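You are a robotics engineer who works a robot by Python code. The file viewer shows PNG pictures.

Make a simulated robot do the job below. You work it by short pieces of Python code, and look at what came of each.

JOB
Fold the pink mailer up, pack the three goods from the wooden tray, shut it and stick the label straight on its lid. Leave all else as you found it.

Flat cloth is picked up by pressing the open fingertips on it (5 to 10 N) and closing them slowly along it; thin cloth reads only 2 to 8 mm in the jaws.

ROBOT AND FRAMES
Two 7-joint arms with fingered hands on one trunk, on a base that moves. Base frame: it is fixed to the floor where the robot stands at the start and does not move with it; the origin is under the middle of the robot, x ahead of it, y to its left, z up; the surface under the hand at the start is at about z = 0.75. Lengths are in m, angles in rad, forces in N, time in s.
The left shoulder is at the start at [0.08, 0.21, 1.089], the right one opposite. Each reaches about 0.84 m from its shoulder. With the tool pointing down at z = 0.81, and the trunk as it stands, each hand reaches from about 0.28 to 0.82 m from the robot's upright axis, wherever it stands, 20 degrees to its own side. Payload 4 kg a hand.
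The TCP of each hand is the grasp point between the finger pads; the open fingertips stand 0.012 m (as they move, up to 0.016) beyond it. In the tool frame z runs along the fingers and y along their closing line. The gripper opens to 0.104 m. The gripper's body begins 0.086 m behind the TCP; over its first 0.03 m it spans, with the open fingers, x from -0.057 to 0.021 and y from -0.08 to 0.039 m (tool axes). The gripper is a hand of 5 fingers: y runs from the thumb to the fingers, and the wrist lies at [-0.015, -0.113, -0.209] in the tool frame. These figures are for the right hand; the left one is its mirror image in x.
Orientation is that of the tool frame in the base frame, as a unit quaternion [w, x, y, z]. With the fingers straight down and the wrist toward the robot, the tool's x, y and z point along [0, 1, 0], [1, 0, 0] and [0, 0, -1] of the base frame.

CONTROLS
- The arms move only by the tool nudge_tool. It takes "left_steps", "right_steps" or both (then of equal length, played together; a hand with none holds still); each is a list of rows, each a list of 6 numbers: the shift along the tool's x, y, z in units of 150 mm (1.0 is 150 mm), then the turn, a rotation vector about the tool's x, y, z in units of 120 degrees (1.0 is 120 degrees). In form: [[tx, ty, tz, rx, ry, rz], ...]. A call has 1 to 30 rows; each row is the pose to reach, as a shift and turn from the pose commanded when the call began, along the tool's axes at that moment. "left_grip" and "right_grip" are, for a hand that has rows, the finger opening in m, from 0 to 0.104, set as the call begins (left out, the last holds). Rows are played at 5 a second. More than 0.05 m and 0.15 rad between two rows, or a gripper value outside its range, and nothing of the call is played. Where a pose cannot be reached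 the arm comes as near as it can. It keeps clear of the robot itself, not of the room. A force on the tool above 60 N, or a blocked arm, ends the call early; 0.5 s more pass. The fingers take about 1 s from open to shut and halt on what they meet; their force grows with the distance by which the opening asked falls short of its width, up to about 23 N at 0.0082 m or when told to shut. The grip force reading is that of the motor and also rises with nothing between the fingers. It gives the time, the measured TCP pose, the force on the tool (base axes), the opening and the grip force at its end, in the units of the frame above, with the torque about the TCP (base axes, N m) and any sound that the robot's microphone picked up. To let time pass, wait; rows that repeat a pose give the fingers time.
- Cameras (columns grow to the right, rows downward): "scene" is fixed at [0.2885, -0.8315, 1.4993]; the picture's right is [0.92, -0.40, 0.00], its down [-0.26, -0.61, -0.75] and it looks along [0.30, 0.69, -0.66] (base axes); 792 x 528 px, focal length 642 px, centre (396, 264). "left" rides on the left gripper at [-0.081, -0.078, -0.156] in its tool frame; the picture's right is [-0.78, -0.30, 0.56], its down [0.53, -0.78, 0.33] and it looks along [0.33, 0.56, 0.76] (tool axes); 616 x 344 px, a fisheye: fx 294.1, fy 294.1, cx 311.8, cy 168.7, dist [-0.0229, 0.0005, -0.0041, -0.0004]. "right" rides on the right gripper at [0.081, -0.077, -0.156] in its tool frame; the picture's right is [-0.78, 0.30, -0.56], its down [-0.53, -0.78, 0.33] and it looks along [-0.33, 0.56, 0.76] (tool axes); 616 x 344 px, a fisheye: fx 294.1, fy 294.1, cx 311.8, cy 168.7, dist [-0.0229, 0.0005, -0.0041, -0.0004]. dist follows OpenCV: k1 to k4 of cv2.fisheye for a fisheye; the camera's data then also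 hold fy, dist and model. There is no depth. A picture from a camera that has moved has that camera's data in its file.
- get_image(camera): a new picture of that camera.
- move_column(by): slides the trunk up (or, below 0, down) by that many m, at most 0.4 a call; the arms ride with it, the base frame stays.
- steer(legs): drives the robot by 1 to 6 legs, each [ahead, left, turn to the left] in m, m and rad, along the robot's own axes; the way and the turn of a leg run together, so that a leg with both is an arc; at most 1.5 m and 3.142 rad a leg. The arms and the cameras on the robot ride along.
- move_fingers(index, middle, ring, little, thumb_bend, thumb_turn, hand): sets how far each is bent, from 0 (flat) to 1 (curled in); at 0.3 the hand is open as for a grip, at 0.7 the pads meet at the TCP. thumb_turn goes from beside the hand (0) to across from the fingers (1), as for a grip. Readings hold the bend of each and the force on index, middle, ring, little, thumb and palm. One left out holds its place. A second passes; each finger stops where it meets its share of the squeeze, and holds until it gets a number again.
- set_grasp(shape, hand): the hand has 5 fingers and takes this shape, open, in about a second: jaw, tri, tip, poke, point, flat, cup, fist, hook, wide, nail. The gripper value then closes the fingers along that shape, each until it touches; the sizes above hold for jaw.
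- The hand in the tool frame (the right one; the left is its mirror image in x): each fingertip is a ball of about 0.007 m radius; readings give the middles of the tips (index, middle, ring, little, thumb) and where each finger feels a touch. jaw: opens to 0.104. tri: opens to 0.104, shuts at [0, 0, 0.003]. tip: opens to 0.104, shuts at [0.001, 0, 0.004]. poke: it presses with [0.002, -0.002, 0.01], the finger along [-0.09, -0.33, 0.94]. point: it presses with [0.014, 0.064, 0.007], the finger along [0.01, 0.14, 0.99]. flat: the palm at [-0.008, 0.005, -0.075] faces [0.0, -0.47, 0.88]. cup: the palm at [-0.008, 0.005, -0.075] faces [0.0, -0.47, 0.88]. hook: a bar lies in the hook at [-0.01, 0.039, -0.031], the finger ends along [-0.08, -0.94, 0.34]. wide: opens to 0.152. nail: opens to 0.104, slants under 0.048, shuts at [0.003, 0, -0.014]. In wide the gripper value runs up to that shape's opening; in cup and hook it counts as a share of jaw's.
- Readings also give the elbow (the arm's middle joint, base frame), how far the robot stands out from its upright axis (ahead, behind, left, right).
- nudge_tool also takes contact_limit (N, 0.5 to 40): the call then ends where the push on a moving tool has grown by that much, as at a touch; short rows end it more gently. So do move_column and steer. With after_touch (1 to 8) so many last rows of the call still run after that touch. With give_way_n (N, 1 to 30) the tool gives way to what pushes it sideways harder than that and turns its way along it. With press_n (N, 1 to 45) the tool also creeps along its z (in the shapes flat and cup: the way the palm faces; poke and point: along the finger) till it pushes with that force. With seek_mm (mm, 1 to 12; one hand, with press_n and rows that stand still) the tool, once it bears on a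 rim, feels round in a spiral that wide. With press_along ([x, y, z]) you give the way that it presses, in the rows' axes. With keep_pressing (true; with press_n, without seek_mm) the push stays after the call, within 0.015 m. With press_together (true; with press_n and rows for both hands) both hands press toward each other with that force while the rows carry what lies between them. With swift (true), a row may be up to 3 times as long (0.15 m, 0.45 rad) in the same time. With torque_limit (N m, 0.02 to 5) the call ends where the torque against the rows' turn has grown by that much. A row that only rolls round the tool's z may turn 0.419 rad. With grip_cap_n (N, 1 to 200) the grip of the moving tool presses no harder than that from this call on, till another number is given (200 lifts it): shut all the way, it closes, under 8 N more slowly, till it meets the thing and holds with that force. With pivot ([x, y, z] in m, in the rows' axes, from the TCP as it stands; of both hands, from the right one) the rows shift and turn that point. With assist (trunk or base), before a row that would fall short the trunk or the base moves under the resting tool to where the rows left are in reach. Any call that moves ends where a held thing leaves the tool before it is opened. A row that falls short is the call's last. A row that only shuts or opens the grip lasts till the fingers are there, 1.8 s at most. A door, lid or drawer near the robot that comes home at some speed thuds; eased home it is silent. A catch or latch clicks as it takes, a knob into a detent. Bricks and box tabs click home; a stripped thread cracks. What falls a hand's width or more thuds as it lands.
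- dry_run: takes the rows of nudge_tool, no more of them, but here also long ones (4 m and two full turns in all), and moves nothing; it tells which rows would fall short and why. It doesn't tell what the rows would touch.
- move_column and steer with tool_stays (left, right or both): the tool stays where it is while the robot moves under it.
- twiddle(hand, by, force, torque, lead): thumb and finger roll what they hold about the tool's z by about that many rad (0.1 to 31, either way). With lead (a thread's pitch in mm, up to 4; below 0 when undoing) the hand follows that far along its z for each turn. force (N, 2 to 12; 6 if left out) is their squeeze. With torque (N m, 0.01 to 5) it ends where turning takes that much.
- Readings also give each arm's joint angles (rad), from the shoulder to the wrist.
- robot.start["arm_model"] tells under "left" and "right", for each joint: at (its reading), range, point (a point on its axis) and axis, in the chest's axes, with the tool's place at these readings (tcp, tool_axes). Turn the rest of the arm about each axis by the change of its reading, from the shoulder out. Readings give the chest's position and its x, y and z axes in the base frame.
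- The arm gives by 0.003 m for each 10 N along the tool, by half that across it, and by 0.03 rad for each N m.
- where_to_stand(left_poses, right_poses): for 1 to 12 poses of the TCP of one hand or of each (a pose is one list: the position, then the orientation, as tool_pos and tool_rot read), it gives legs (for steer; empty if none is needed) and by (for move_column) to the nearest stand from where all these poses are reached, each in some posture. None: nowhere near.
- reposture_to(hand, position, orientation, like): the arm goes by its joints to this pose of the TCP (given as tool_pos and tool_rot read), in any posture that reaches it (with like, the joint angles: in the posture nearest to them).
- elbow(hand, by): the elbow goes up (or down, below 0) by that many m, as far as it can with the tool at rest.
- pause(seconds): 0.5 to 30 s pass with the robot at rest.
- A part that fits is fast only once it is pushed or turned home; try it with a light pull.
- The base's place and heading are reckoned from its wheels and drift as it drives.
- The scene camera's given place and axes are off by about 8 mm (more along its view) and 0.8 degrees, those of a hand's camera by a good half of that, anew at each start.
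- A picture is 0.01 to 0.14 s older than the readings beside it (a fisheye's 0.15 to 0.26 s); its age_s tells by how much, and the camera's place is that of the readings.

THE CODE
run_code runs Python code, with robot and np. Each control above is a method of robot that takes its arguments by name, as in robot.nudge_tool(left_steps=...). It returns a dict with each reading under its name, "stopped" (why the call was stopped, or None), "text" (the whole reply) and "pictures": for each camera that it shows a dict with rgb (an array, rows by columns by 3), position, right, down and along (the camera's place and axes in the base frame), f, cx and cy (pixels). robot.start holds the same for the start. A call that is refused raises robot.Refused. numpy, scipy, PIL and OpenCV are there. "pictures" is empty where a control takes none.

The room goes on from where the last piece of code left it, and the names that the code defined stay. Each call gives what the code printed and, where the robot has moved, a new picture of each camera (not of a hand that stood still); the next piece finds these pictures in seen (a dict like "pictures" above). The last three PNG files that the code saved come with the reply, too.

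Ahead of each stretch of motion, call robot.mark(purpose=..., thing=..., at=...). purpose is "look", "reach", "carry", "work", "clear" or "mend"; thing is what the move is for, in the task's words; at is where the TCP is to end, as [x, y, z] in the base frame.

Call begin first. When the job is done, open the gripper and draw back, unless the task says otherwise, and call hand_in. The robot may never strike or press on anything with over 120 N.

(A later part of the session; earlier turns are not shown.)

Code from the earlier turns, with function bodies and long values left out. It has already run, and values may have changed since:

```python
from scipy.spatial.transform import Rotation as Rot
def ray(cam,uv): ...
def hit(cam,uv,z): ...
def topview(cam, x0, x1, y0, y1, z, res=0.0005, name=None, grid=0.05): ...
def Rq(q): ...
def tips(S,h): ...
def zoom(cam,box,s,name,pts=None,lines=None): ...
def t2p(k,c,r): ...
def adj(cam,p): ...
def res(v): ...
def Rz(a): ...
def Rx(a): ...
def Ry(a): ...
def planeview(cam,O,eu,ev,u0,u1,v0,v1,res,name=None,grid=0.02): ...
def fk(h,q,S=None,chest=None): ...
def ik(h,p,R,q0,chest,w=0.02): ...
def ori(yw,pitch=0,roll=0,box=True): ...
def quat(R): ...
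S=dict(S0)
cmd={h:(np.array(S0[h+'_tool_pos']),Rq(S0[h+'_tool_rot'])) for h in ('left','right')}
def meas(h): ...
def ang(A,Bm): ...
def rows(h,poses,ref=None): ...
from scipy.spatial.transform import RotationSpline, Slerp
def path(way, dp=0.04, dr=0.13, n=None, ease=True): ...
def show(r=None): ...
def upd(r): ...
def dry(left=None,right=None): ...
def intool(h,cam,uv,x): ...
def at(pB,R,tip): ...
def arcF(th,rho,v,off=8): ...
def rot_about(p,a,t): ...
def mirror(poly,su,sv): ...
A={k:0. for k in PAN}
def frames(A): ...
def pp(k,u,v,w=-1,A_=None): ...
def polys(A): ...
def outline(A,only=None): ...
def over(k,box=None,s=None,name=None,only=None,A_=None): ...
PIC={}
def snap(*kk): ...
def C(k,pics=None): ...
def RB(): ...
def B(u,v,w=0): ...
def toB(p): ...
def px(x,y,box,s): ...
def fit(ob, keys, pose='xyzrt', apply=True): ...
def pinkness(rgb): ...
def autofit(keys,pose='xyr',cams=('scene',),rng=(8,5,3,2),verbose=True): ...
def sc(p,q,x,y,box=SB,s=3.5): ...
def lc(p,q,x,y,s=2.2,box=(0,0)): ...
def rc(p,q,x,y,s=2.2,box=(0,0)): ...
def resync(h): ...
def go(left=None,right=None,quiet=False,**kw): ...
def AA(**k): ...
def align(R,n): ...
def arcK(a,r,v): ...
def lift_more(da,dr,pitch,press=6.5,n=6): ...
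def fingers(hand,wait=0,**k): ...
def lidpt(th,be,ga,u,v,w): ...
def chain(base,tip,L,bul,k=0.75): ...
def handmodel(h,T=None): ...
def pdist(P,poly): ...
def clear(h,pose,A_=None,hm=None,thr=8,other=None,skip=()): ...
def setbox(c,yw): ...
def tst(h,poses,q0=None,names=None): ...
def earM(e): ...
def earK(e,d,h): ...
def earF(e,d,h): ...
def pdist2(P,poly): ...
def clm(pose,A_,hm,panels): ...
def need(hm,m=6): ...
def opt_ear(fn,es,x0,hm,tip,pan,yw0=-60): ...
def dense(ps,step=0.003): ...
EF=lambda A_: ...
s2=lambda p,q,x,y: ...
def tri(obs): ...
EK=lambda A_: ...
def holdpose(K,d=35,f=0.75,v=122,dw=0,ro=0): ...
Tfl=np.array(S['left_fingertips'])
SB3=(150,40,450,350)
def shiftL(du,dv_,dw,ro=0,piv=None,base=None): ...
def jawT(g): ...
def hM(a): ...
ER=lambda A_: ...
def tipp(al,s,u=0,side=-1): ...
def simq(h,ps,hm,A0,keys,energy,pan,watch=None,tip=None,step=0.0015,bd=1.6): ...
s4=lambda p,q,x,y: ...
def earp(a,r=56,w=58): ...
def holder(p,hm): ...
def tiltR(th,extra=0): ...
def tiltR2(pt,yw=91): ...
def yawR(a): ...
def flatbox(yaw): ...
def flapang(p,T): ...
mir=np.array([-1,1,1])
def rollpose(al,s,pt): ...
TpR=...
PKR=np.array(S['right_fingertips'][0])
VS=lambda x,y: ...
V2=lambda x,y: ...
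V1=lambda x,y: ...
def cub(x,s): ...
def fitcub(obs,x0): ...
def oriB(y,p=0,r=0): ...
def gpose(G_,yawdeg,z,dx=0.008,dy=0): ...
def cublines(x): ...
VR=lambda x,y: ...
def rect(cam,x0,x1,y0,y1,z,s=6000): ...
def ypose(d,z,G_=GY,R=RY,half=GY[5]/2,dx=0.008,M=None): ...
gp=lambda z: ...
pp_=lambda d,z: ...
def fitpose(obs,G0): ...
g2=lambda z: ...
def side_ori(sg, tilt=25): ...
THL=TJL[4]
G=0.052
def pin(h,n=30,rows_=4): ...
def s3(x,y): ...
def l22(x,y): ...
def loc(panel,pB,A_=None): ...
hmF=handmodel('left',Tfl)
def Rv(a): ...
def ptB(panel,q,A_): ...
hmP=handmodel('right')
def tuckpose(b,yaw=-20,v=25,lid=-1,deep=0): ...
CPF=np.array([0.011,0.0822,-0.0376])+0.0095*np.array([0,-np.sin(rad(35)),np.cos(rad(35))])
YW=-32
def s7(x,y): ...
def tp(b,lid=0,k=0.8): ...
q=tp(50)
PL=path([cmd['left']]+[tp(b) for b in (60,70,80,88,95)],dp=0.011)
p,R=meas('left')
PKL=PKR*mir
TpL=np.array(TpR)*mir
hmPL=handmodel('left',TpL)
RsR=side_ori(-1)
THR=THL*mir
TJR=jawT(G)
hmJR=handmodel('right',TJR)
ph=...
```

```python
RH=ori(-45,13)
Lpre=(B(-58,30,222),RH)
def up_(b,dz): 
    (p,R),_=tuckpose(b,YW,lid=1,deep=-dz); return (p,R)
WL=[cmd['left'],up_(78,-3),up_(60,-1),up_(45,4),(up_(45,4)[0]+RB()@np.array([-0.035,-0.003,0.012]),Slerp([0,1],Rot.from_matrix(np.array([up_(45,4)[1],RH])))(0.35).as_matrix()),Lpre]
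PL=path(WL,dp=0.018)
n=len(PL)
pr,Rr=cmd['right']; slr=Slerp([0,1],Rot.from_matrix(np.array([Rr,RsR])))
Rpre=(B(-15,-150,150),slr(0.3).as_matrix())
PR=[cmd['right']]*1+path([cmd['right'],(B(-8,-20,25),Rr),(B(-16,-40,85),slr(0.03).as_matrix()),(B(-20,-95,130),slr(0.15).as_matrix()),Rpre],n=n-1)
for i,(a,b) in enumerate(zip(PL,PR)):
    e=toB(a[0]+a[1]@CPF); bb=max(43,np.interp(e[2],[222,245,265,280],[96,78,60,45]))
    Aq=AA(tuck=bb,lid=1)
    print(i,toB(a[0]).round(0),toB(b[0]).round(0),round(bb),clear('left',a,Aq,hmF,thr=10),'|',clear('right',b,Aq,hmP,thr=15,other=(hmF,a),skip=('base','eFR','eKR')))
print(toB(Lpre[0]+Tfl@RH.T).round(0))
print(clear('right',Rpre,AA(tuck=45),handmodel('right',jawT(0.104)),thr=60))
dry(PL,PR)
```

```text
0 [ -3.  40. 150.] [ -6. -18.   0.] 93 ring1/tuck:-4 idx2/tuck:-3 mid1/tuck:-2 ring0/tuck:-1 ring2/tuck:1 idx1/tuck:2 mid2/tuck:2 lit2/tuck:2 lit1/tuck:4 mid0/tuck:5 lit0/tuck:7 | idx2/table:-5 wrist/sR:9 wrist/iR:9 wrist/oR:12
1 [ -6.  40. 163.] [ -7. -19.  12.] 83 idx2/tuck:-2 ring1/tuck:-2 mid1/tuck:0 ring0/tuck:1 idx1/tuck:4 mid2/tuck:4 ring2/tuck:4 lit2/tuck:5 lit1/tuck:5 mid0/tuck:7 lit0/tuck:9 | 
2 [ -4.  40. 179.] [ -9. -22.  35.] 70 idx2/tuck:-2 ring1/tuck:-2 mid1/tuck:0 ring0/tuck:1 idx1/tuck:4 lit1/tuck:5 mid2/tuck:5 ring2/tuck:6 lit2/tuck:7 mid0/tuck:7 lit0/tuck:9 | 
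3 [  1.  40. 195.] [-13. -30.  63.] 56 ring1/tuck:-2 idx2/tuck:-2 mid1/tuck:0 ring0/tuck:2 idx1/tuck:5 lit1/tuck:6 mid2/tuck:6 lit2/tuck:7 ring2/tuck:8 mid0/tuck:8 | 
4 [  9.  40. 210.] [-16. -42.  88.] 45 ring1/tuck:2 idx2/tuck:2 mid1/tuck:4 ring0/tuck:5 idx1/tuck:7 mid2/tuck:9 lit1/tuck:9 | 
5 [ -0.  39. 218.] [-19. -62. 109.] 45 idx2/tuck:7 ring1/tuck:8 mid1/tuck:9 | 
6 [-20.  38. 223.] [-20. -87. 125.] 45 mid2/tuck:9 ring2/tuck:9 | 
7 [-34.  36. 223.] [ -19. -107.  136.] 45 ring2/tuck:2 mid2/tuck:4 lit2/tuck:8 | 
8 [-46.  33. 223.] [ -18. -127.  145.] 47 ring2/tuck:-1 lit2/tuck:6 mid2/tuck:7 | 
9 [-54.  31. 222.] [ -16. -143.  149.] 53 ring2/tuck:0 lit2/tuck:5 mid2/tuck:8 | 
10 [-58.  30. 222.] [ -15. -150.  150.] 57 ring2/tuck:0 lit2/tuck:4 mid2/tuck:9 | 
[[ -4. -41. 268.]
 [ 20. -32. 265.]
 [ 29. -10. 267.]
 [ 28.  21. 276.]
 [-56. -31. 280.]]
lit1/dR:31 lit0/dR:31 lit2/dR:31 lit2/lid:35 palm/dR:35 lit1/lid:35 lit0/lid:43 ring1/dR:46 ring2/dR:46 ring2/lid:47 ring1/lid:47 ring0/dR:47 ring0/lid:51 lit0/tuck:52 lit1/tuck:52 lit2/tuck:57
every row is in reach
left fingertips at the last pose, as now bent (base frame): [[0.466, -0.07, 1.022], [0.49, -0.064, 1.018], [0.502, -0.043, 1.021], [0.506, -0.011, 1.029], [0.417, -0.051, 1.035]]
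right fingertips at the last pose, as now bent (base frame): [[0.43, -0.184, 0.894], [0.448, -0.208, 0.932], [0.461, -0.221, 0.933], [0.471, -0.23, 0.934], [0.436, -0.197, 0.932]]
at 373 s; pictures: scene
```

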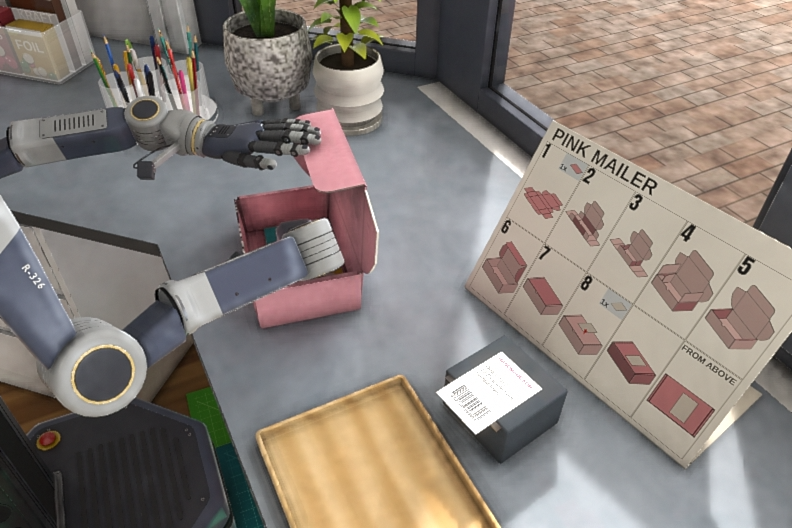

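```python
Lpre=(B(-82,25,215),ori(-42,24))
WL=[cmd['left'],up_(78,-3),up_(60,-1),up_(45,4),(up_(45,4)[0]+RB()@np.array([-0.038,-0.003,0.010]),Slerp([0,1],Rot.from_matrix(np.array([up_(45,4)[1],Lpre[1]])))(0.3).as_matrix()),Lpre]
PL=path(WL,dp=0.018); n=len(PL)
Rpre=(B(-25,-160,150),slr(0.33).as_matrix())
PR=[cmd['right']]*2+path([cmd['right'],(B(-8,-19,28),Rr),(B(-16,-40,88),slr(0.03).as_matrix()),(B(-22,-100,130),slr(0.16).as_matrix()),Rpre],n=n-2)
for i,(a,b) in enumerate(zip(PL,PR)):
    if i>3: print(i,toB(a[0]).round(0),toB(b[0]).round(0),clear('left',a,AA(tuck=45,lid=1),hmF,thr=16),'|',clear('right',b,AA(tuck=45,lid=1),hmP,thr=15,other=(hmF,a),skip=('base','eFR','eKR')))
print([toB(b[0]).round(0) for b in PR[:5]])
robot.mark(purpose='clear',thing='tuck flap and floor of the mailer',at=[float(x) for x in Lpre[0]])
go(left=PL,right=PR)
snap('scene','left','right'); over('scene',SB3,3.5,'s3.png',A_=AA(tuck=45,lid=1))
```

```text
4 [  9.  40. 212.] [-14. -33.  76.] idx2/tuck:4 ring1/tuck:4 mid1/tuck:6 ring0/tuck:6 idx1/tuck:8 mid2/tuck:11 mid0/tuck:11 lit1/tuck:11 lit2/tuck:12 ring2/tuck:13 lit0/tuck:15 | 
5 [ -6.  39. 218.] [-18. -53. 102.] ring1/tuck:9 ring2/tuck:10 mid2/tuck:11 mid1/tuck:11 idx2/tuck:11 lit2/tuck:12 | 
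6 [-27.  37. 221.] [-21. -84. 122.] ring2/tuck:11 mid2/tuck:12 lit2/tuck:14 | 
7 [-44.  34. 221.] [ -23. -111.  135.] ring2/tuck:13 | 
8 [-61.  31. 220.] [ -24. -134.  144.]  | 
9 [-75.  27. 217.] [ -25. -152.  149.]  | 
10 [-82.  25. 215.] [ -25. -160.  150.]  | 
[array([ -6., -18.,   0.]), array([ -6., -18.,   0.]), array([ -7., -18.,  14.]), array([ -9., -21.,  43.]), array([-14., -33.,  76.])]
t 376.3 stopped: None
left B [-82.2  23.5 217.3] xyz [0.3976 0.0059 0.9698] F [-0.9, -0.2, 0.3] gap 0.0961 ff [0.0, 0.1, 0.1, 0.1, 0.0, 0.0] elb [0.0629, 0.217, 0.921] err [-0.4 -1.4  2.3] 0.007
right B [ -25.5 -161.8  142.3] xyz [ 0.4277 -0.1856  0.8948] F [-0.1, 0.1, 0.5] gap 0.0 ff [0.0, 0.0, 0.0, 0.0, 0.0, 0.1] elb [0.1108, -0.3237, 0.9439] err [0. 0. 0.] 0.006
  > left joints allow a turn about the tool's z of: [4.014, -1.571]
  > right joints allow a turn about the tool's z of: [2.094, -2.269]
  > stops so far: 1, the hardest at 63 N
at 376 s; pictures: scene, right, left, s3.png
```

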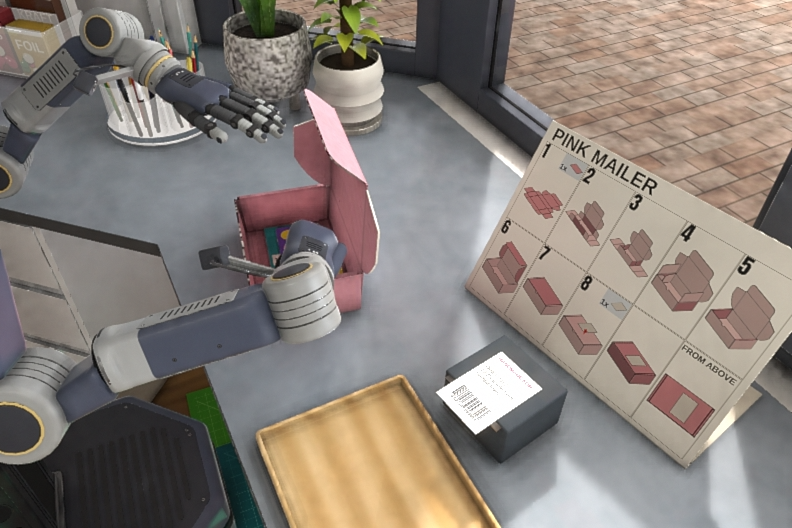

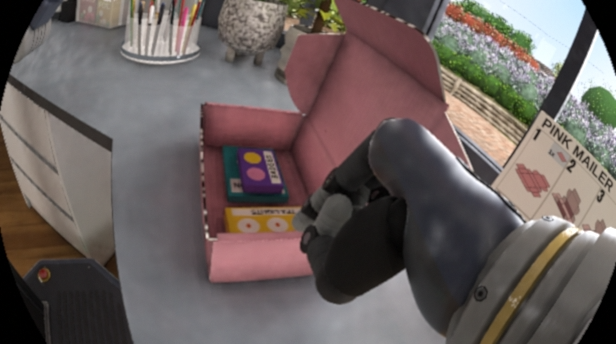

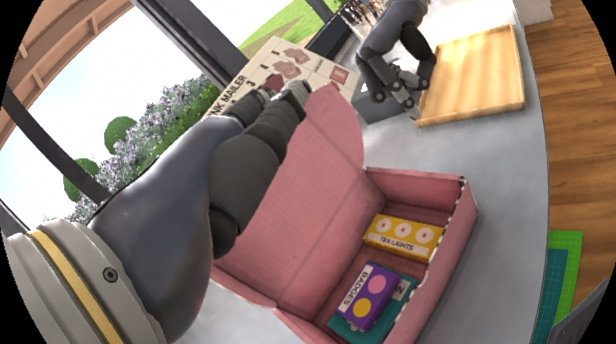

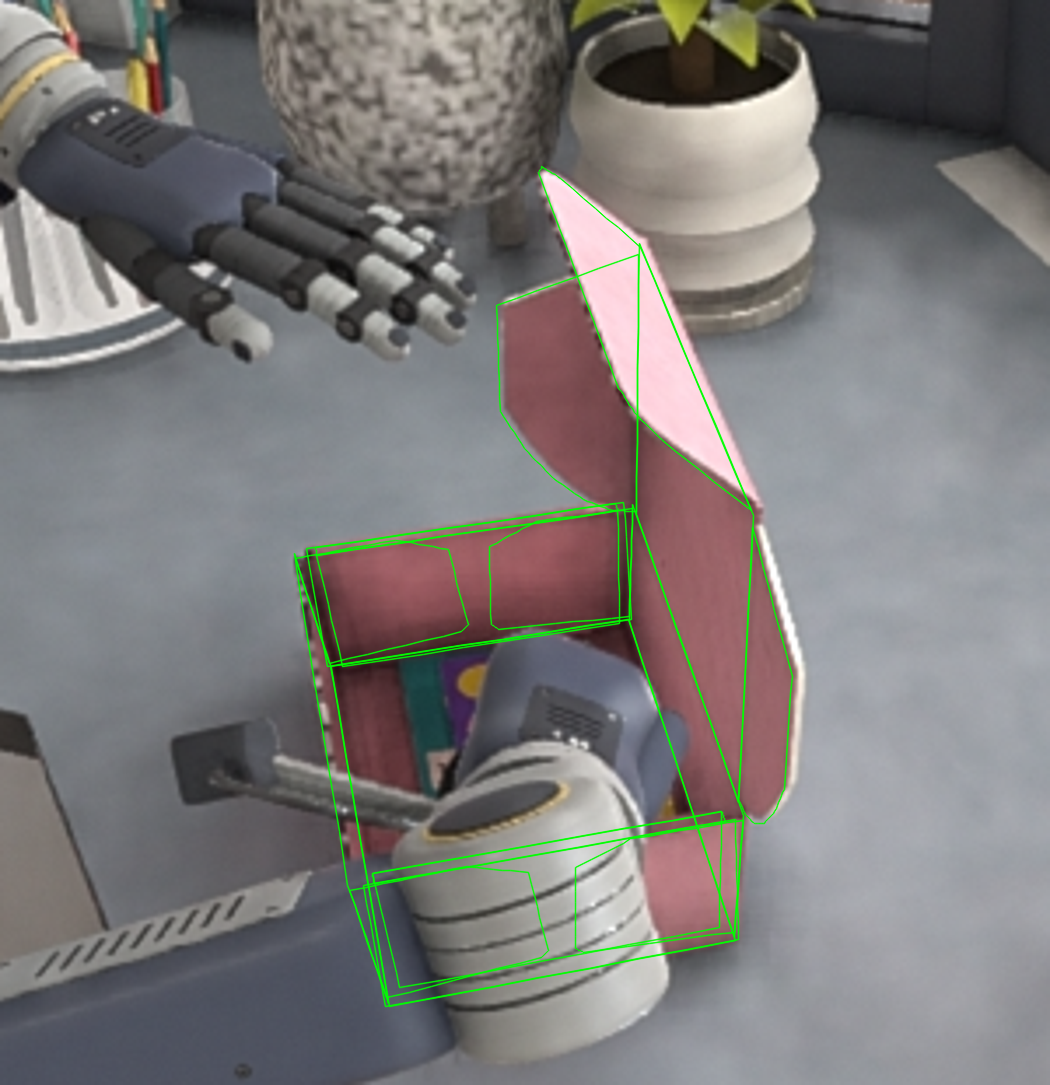

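```python
A.update(tuck=45,lid=0)
startR=at((117,-200,137),RsR,THR)
robot.mark(purpose='reach',thing='right flap of the mailer lid',at=[float(x) for x in startR[0]])
upd(robot.set_grasp(shape='poke',hand='left')); upd(robot.set_grasp(shape='jaw',hand='right'))
resync('left'); resync('right')
slr=Slerp([0,1],Rot.from_matrix(np.array([cmd['right'][1],RsR])))
PR=path([cmd['right'],(B(25,-225,148),slr(0.4).as_matrix()),(B(95,-232,143),slr(0.8).as_matrix()),startR],dp=0.03)
dnL=at((-10,-19,11),RH,PKL)
PL=path([cmd['left'],(B(-45,0,130),Slerp([0,1],Rot.from_matrix(np.array([cmd['left'][1],RH])))(0.6).as_matrix()),(dnL[0]+np.array([0,0,0.045]),RH),dnL],n=len(PR))
hmO=handmodel('right',jawT(0.08))
for a,b in zip(PL,PR): print(toB(a[0]).round(0),toB(b[0]).round(0),clear('left',a,A,hmPL,thr=15,skip=('base',)),'|',clear('right',b,A,hmJR,thr=18,other=(hmPL,a)))
print(clear('right',PR[1],A,hmO,thr=30))
dry(PL,PR)
```

```text
[-79.  21. 209.] [ -21. -172.  143.]  | 
[-72.  16. 191.] [ -10. -191.  145.]  | 
[-63.  10. 170.] [   4. -209.  147.]  | 
[-53.   5. 149.] [  18. -222.  148.]  | 
[-44.  -1. 128.] [  34. -228.  148.]  | 
[-31.  -7. 107.] [  51. -232.  147.]  | 
[-18. -13.  87.] [  71. -233.  145.]  | 
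[-10. -16.  66.] [  92. -232.  143.]  | 
[-10. -16.  44.] [ 116. -225.  141.]  | 
[-10. -16.  24.] [ 139. -211.  140.]  | 
[-10. -16.  14.] [ 151. -204.  139.]  | 
lit1/dR:24 lit2/dR:26 lit0/dR:28
every row is in reach
left fingertips at the last pose, as now bent (base frame): [[0.461, -0.045, 0.763], [0.461, -0.026, 0.811], [0.471, -0.013, 0.819], [0.479, -0.003, 0.824], [0.451, -0.037, 0.805]]
right fingertips at the last pose, as now bent (base frame): [[0.653, -0.256, 0.896], [0.654, -0.262, 0.88], [0.654, -0.273, 0.867], [0.647, -0.296, 0.861], [0.537, -0.244, 0.891]]
at 379 s; pictures: scene, right, left
```

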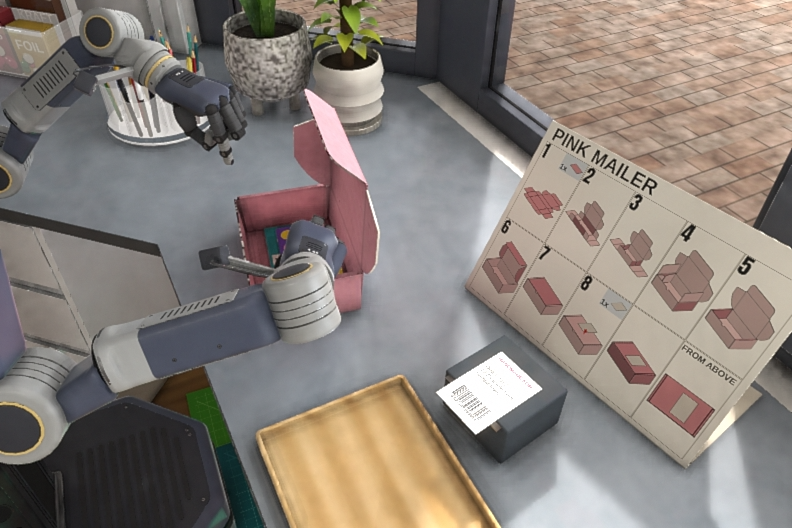

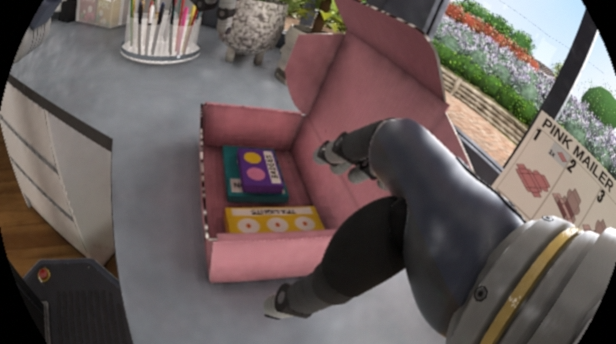

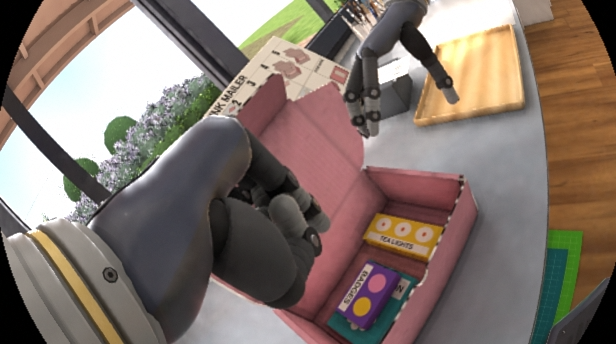

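```python
PL=path([cmd['left'],(B(-45,0,135),Slerp([0,1],Rot.from_matrix(np.array([cmd['left'][1],RH])))(0.6).as_matrix()),(dnL[0]+np.array([0,0,0.06]),RH),(dnL[0]+np.array([0,0,0.022]),RH)],n=len(PR))
go(left=PL,right=PR,right_grip=G)
print(toB(tips(S,'left')).round(1),S['left_fingertips'][0]); print(toB(tips(S,'right')).round(1))
snap('scene','left','right'); over('right',only=['lid','dR','tuck','K','oR'])
zoom(C('left'),(200,100,616,344),3,'z.png',pts=[B(-10,-19,0)])
```

```text
t 381.9 stopped: None
left B [-10.9 -16.7  37. ] xyz [ 0.4626 -0.044   0.7895] F [0.9, -0.2, -0.4] gap 0.0001 ff [0.0, 0.0, 0.0, 0.0, 0.1, 0.0] elb [0.1063, 0.2162, 0.9197] err [-1.4 -0.1  1.3] 0.004
right B [ 151.3 -204.2  138. ] xyz [ 0.5968 -0.2524  0.8905] F [0.4, -0.6, -0.2] gap 0.0516 ff [0.0, 0.0, 0.1, 0.1, 0.0, 0.1] elb [0.1631, -0.3432, 0.9679] err [ 0.2 -0.2 -0.9] 0.007
  > left joints allow a turn about the tool's z of: [2.967, -3.491]
  > right joints allow a turn about the tool's z of: [2.094, -0.873]
  > stops so far: 1, the hardest at 63 N
[[-11.2 -19.7  34.3]
 [-14.8   0.1  81.9]
 [ -7.   15.6  90. ]
 [ -0.2  25.8  95.7]
 [-23.1 -12.9  75.9]] [-0.0023, 0.0012, 0.0031]
[[ 184.5 -198.7  141.9]
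 [ 183.6 -205.   125.5]
 [ 185.5 -215.4  112.6]
 [ 185.8 -232.8  104.1]
 [ 117.2 -201.4  136.8]]
at 382 s; pictures: scene, right, left, o_right.png, z.png
```

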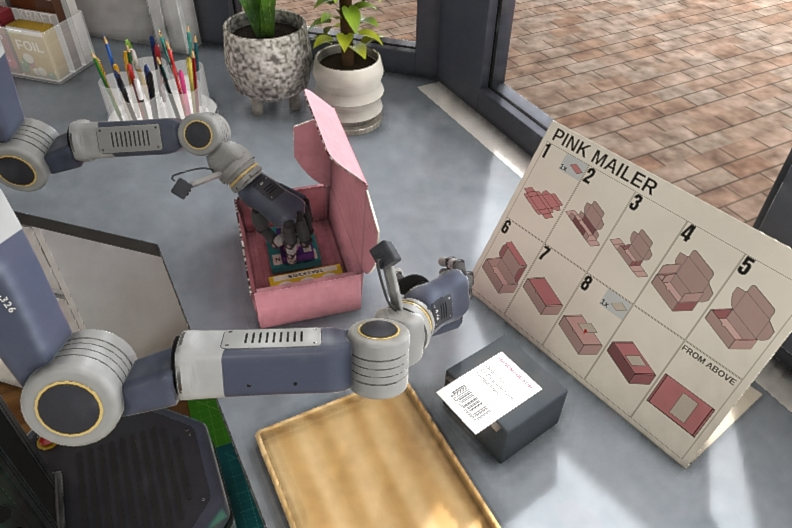

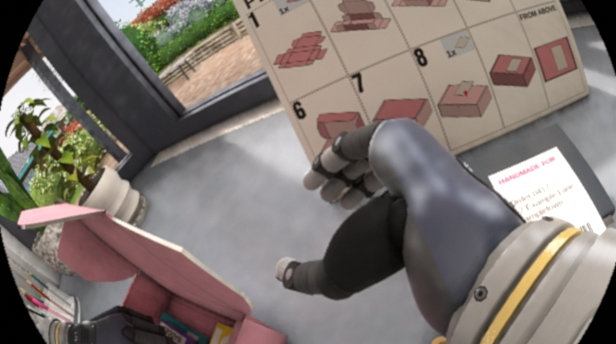

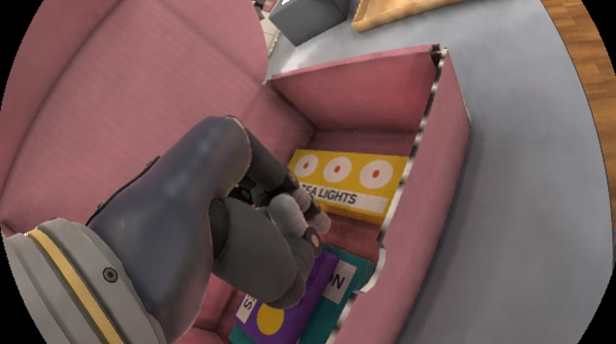

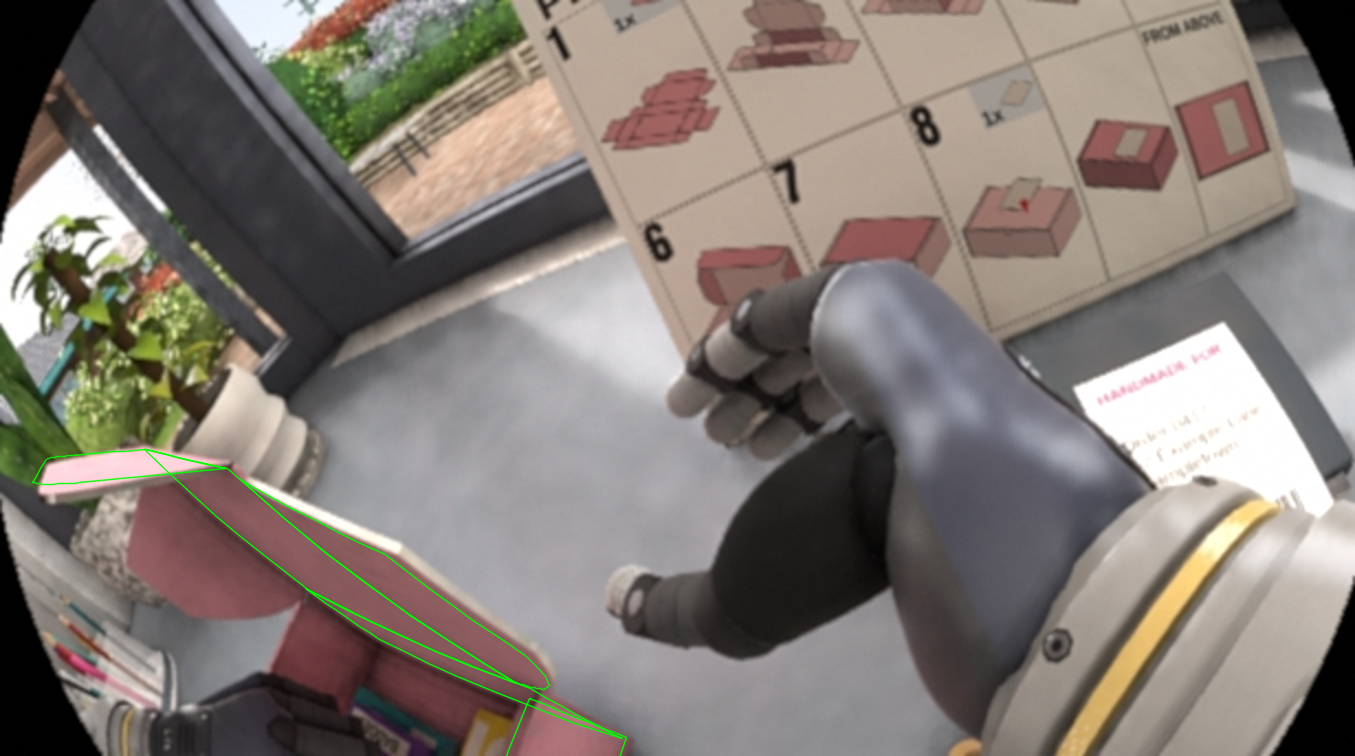

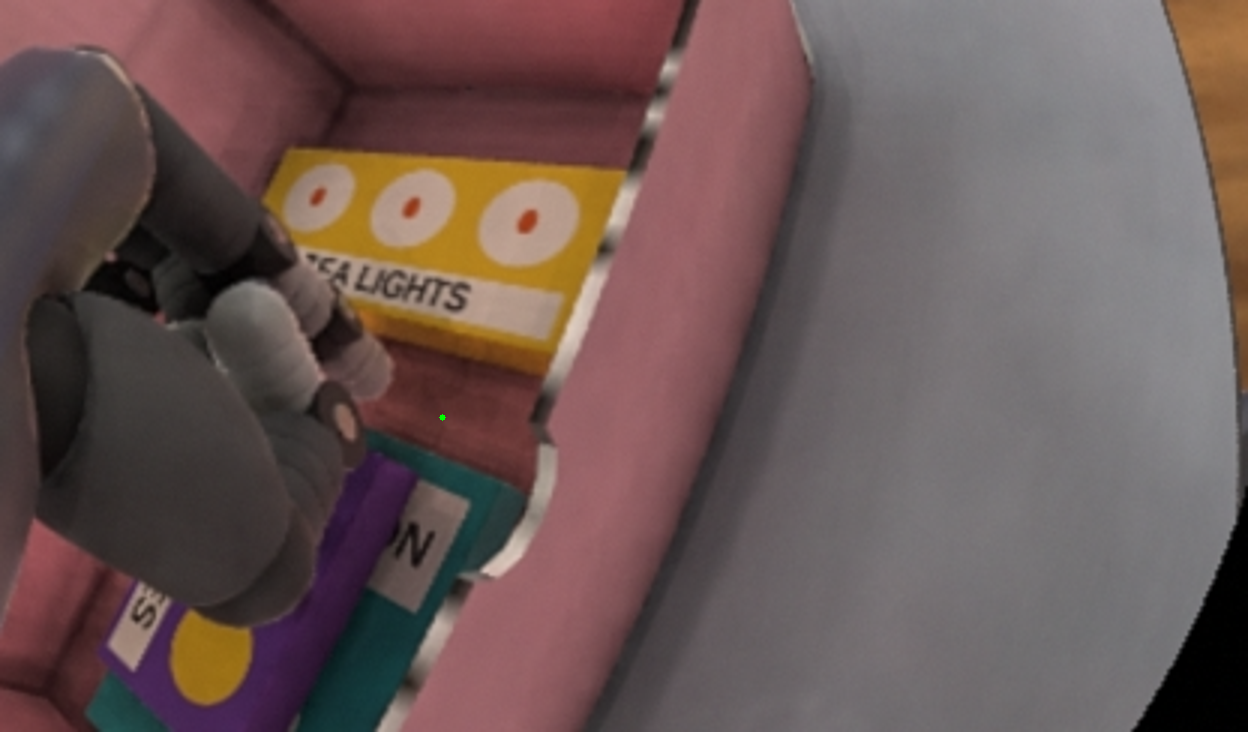

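```python
PIC_R4=dict(PIC['right'])
robot.mark(purpose='work',thing='hold the mailer down',at=[float(x) for x in at((-10,-19,7),RH,PKL)[0]])
p,R=cmd['left']; t=toB(tips(S,'left'))[0]
go(left=path([cmd['left'],(p+RB()@(np.array([-10,-20,10.5])-t)/1000,R)],n=3),quiet=True)
pin('left',30,5)
print(toB(tips(S,'left')).round(1))
resync('right'); cmd['right']=(cmd['right'][0],RsR)
W=[cmd['right']]+[at((u,-v,137),RsR,THR) for (u,v) in [(113,174),(104,167),(90,164),(70,162),(52,157),(43,149),(39,138),(37,122),(38,104)]]
PR=path(W,dp=0.013)
robot.mark(purpose='work',thing='right flap of the mailer lid',at=[float(x) for x in PR[-1][0]])
go(right=PR)
print(toB(tips(S,'right')).round(1))
snap('scene','left','right'); Aq=AA(dR=113,lid=9); over('scene',SB3,3.5,'s3.png',A_=Aq); over('right',only=['lid','dR','tuck','K','oR'],A_=Aq)
```

```text
t 384.2 stopped: None
left B [ -7.6 -16.8  12.6] xyz [ 0.4658 -0.0445  0.7651] F [-5.4, 2.3, 30.0] gap 0.0001 ff [0.0, 0.0, 0.1, 0.1, 29.6, 0.0] elb [0.1081, 0.2164, 0.9215] err [-1.4  1.2  8.9] 0.017
right B [ 148.6 -204.3  140. ] xyz [ 0.5942 -0.2521  0.8925] F [-1.3, -0.3, 0.5] gap 0.0516 ff [0.1, 0.0, 0.1, 0.0, 0.0, 0.0] elb [0.1693, -0.3394, 0.9658] err [-2.4  0.1  1.1] 0.004
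  > left_mean force: [-4.25, 1.86, 23.39]
  > left_still pressing with: 30
  > left_touch: [-, -, -, -, [0.0, -0.0179, -0.0198]]
  > right_mean force: [0.03, 0.06, 0.18]
  > left joints allow a turn about the tool's z of: [2.793, -3.316]
  > stops so far: 1, the hardest at 63 N
[[ -7.9 -19.7   9.8]
 [-11.9  -0.1  57.5]
 [ -4.2  15.3  65.8]
 [  2.5  25.6  71.5]
 [-20.7 -12.7  52.8]]
t 387.3 stopped: None
left B [ -7.6 -15.1  12.5] xyz [ 0.4661 -0.0428  0.765 ] F [-3.2, 0.0, 28.1] gap 0.0001 ff [0.1, 0.0, 0.0, 0.0, 28.0, 0.1] elb [0.1096, 0.2164, 0.924] err [-1.1  2.9  8.8] 0.02
right B [  71.8 -108.9  139.2] xyz [ 0.5315 -0.1469  0.8917] F [-0.3, -1.6, 1.0] gap 0.0546 ff [0.1, 0.1, 0.1, 0.0, 2.2, 0.0] elb [0.099, -0.2736, 0.9284] err [-0.3 -0.8  0.3] 0.004
  > left_still pressing with: 30
  > left_touch: [-, -, -, -, [-0.0005, -0.0186, -0.0192]]
  > right_touch: [-, -, -, -, [0.006, -0.0376, 0.0108]]
  > right joints allow a turn about the tool's z of: [2.967, -1.745]
  > stops so far: 1, the hardest at 63 N
[[ 105.  -103.2  143.2]
 [ 104.2 -109.6  126.8]
 [ 106.1 -120.   113.9]
 [ 106.5 -137.4  105.4]
 [  34.8 -105.7  138.9]]
at 387 s; pictures: scene, right, left, s3.png, o_right.png
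```

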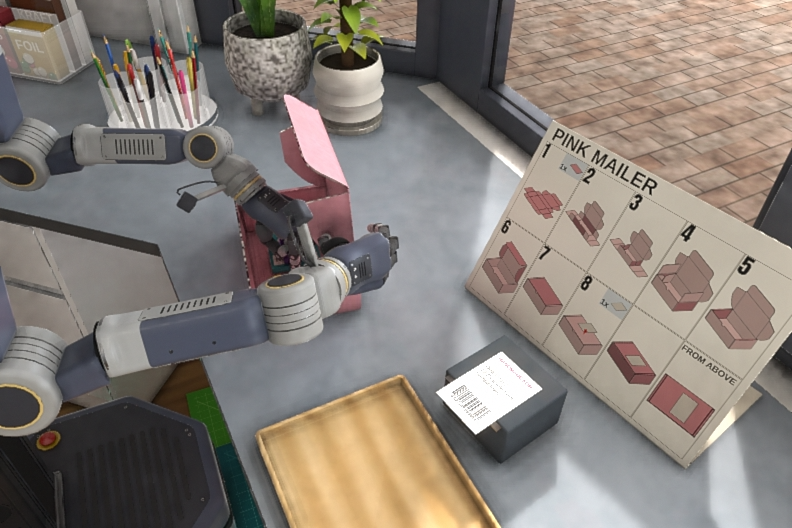

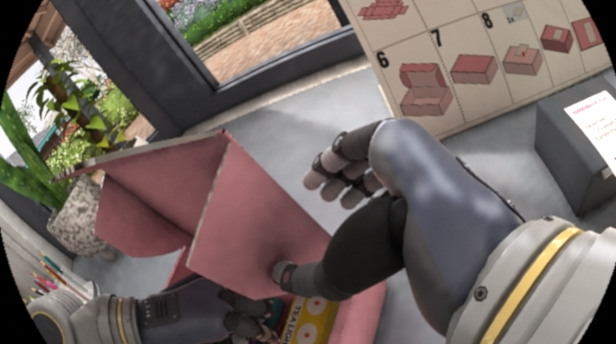

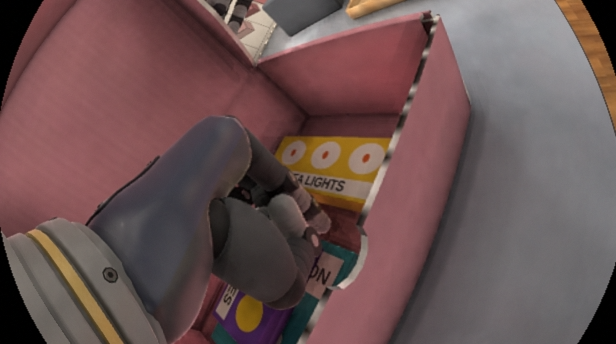

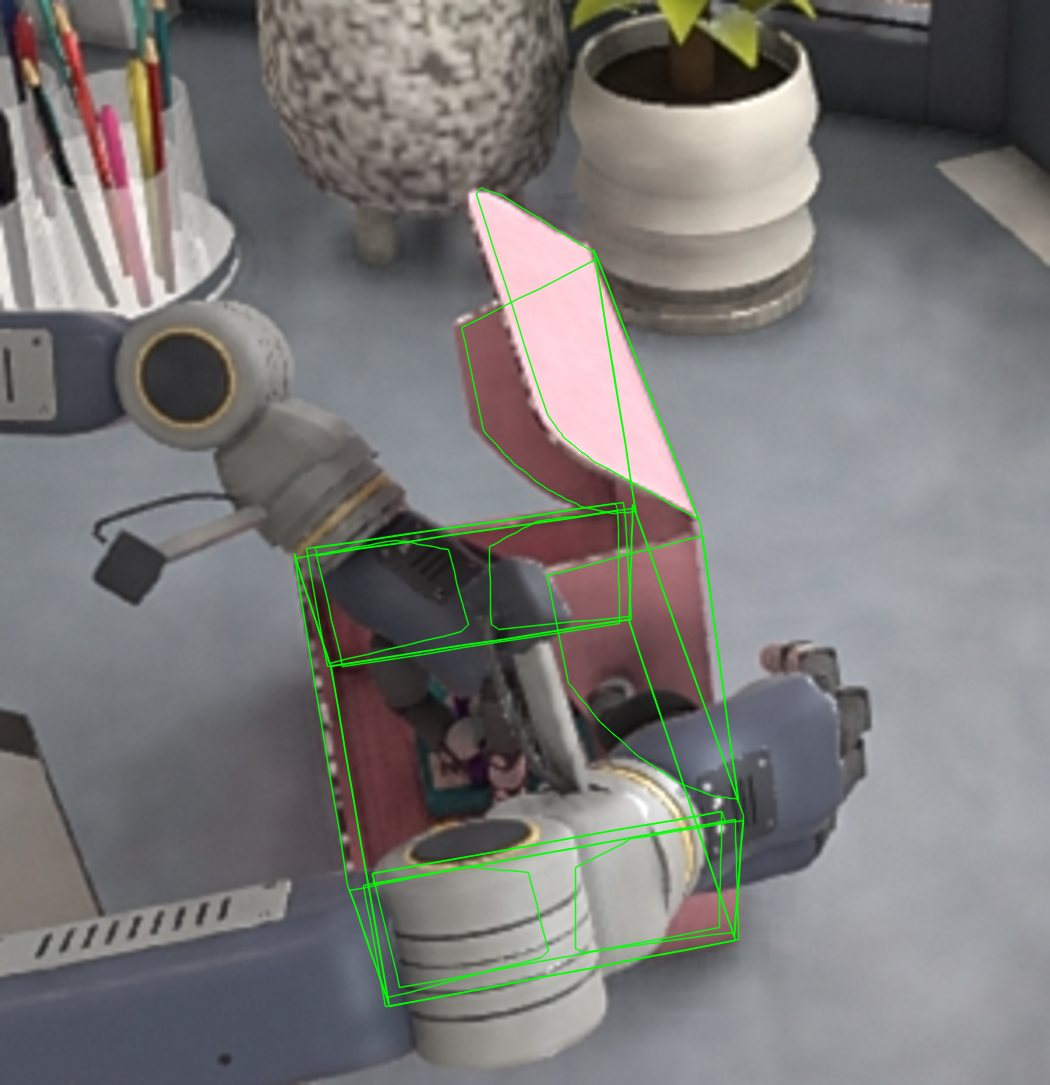

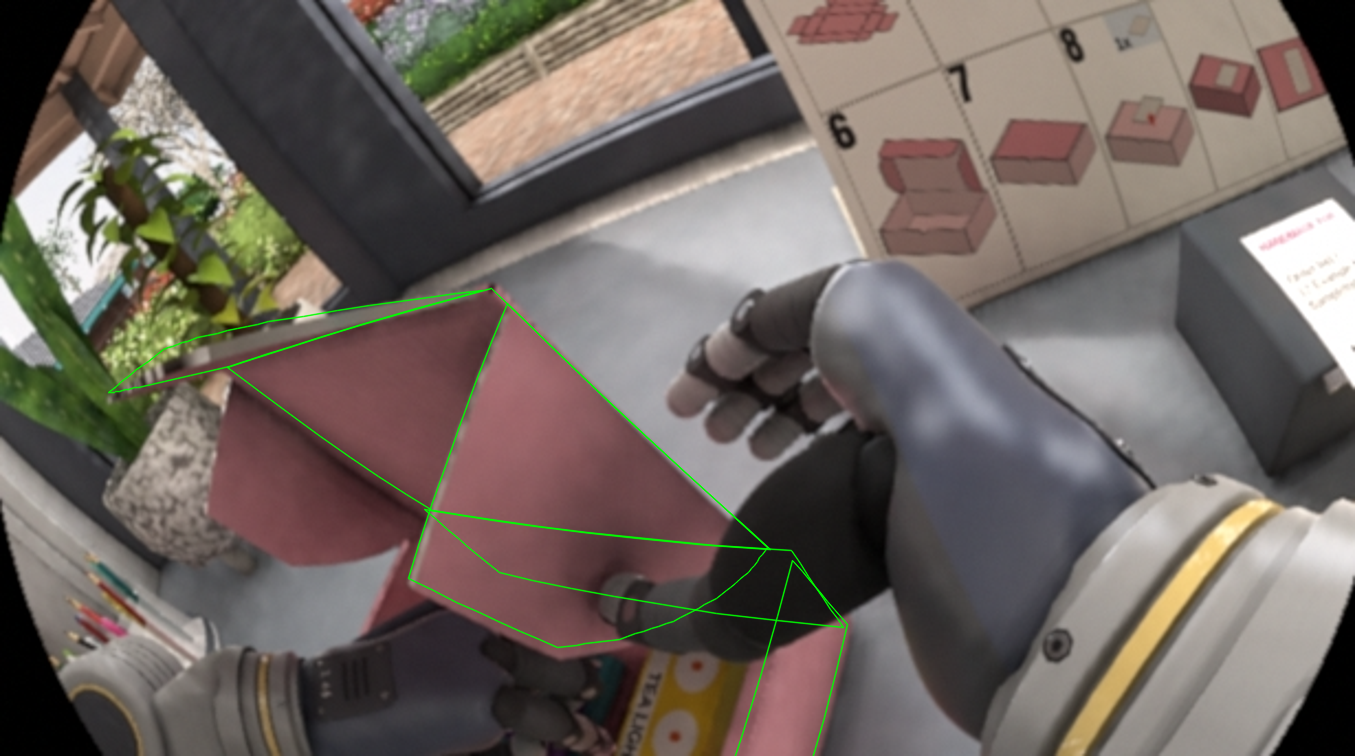

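```python
W=[cmd['right']]+[at((u,-v,137),RsR,THR) for (u,v) in [(40,90),(44,79)]]
robot.mark(purpose='work',thing='right flap of the mailer lid',at=[float(x) for x in B(81,-65,139)])
go(right=path(W,dp=0.012),quiet=True)
print(toB(tips(S,'right')).round(1))
go(right=path([cmd['right'],(B(81.5,-65,139),RsR)],n=5),right_grip=0.02)
print(toB(tips(S,'right')).round(1))
snap('scene','left','right'); Aq=AA(dR=163,lid=0); over('scene',SB3,3.5,'s3.png',A_=Aq); over('right',only=['lid','dR','tuck','K','oR'],A_=Aq); over('left',only=['lid','dR','tuck','K','oR'],A_=Aq)
```

```text
[[ 112.3  -79.1  142.9]
 [ 111.5  -85.5  126.6]
 [ 113.6  -96.   113.7]
 [ 114.  -113.4  105.2]
 [  45.5  -82.9  136.3]]
t 390.2 stopped: None
left B [ -7.3 -14.7  12.6] xyz [ 0.4664 -0.0425  0.7651] F [-2.6, -0.6, 29.6] gap 0.0001 ff [0.0, 0.0, 0.0, 0.0, 28.2, 0.1] elb [0.1096, 0.2164, 0.924] err [-0.8  3.2  8.9] 0.017
right B [ 80.2 -65.7 139. ] xyz [ 0.5459 -0.1053  0.8915] F [-1.1, -0.4, -0.4] gap 0.0257 ff [0.0, 0.1, 0.0, 0.1, 1.3, 0.0] elb [0.1125, -0.2767, 0.9292] err [-1.4 -0.5  0. ] 0.001
  > left_still pressing with: 30
  > left_touch: [-, -, -, -, [0.0002, -0.0183, -0.018]]
  > right_touch: [-, -, -, -, [0.0005, -0.0102, 0.0032]]
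  > right joints allow a turn about the tool's z of: [2.967, -1.745]
  > stops so far: 1, the hardest at 63 N
[[ 95.9 -60.3 143. ]
 [ 97.8 -67.9 127.9]
 [ 95.5 -78.1 114.1]
 [ 98.2 -95.5 106.1]
 [ 63.4 -63.6 138.6]]
at 391 s; pictures: scene, right, s3.png, o_right.png, o_left.png
```

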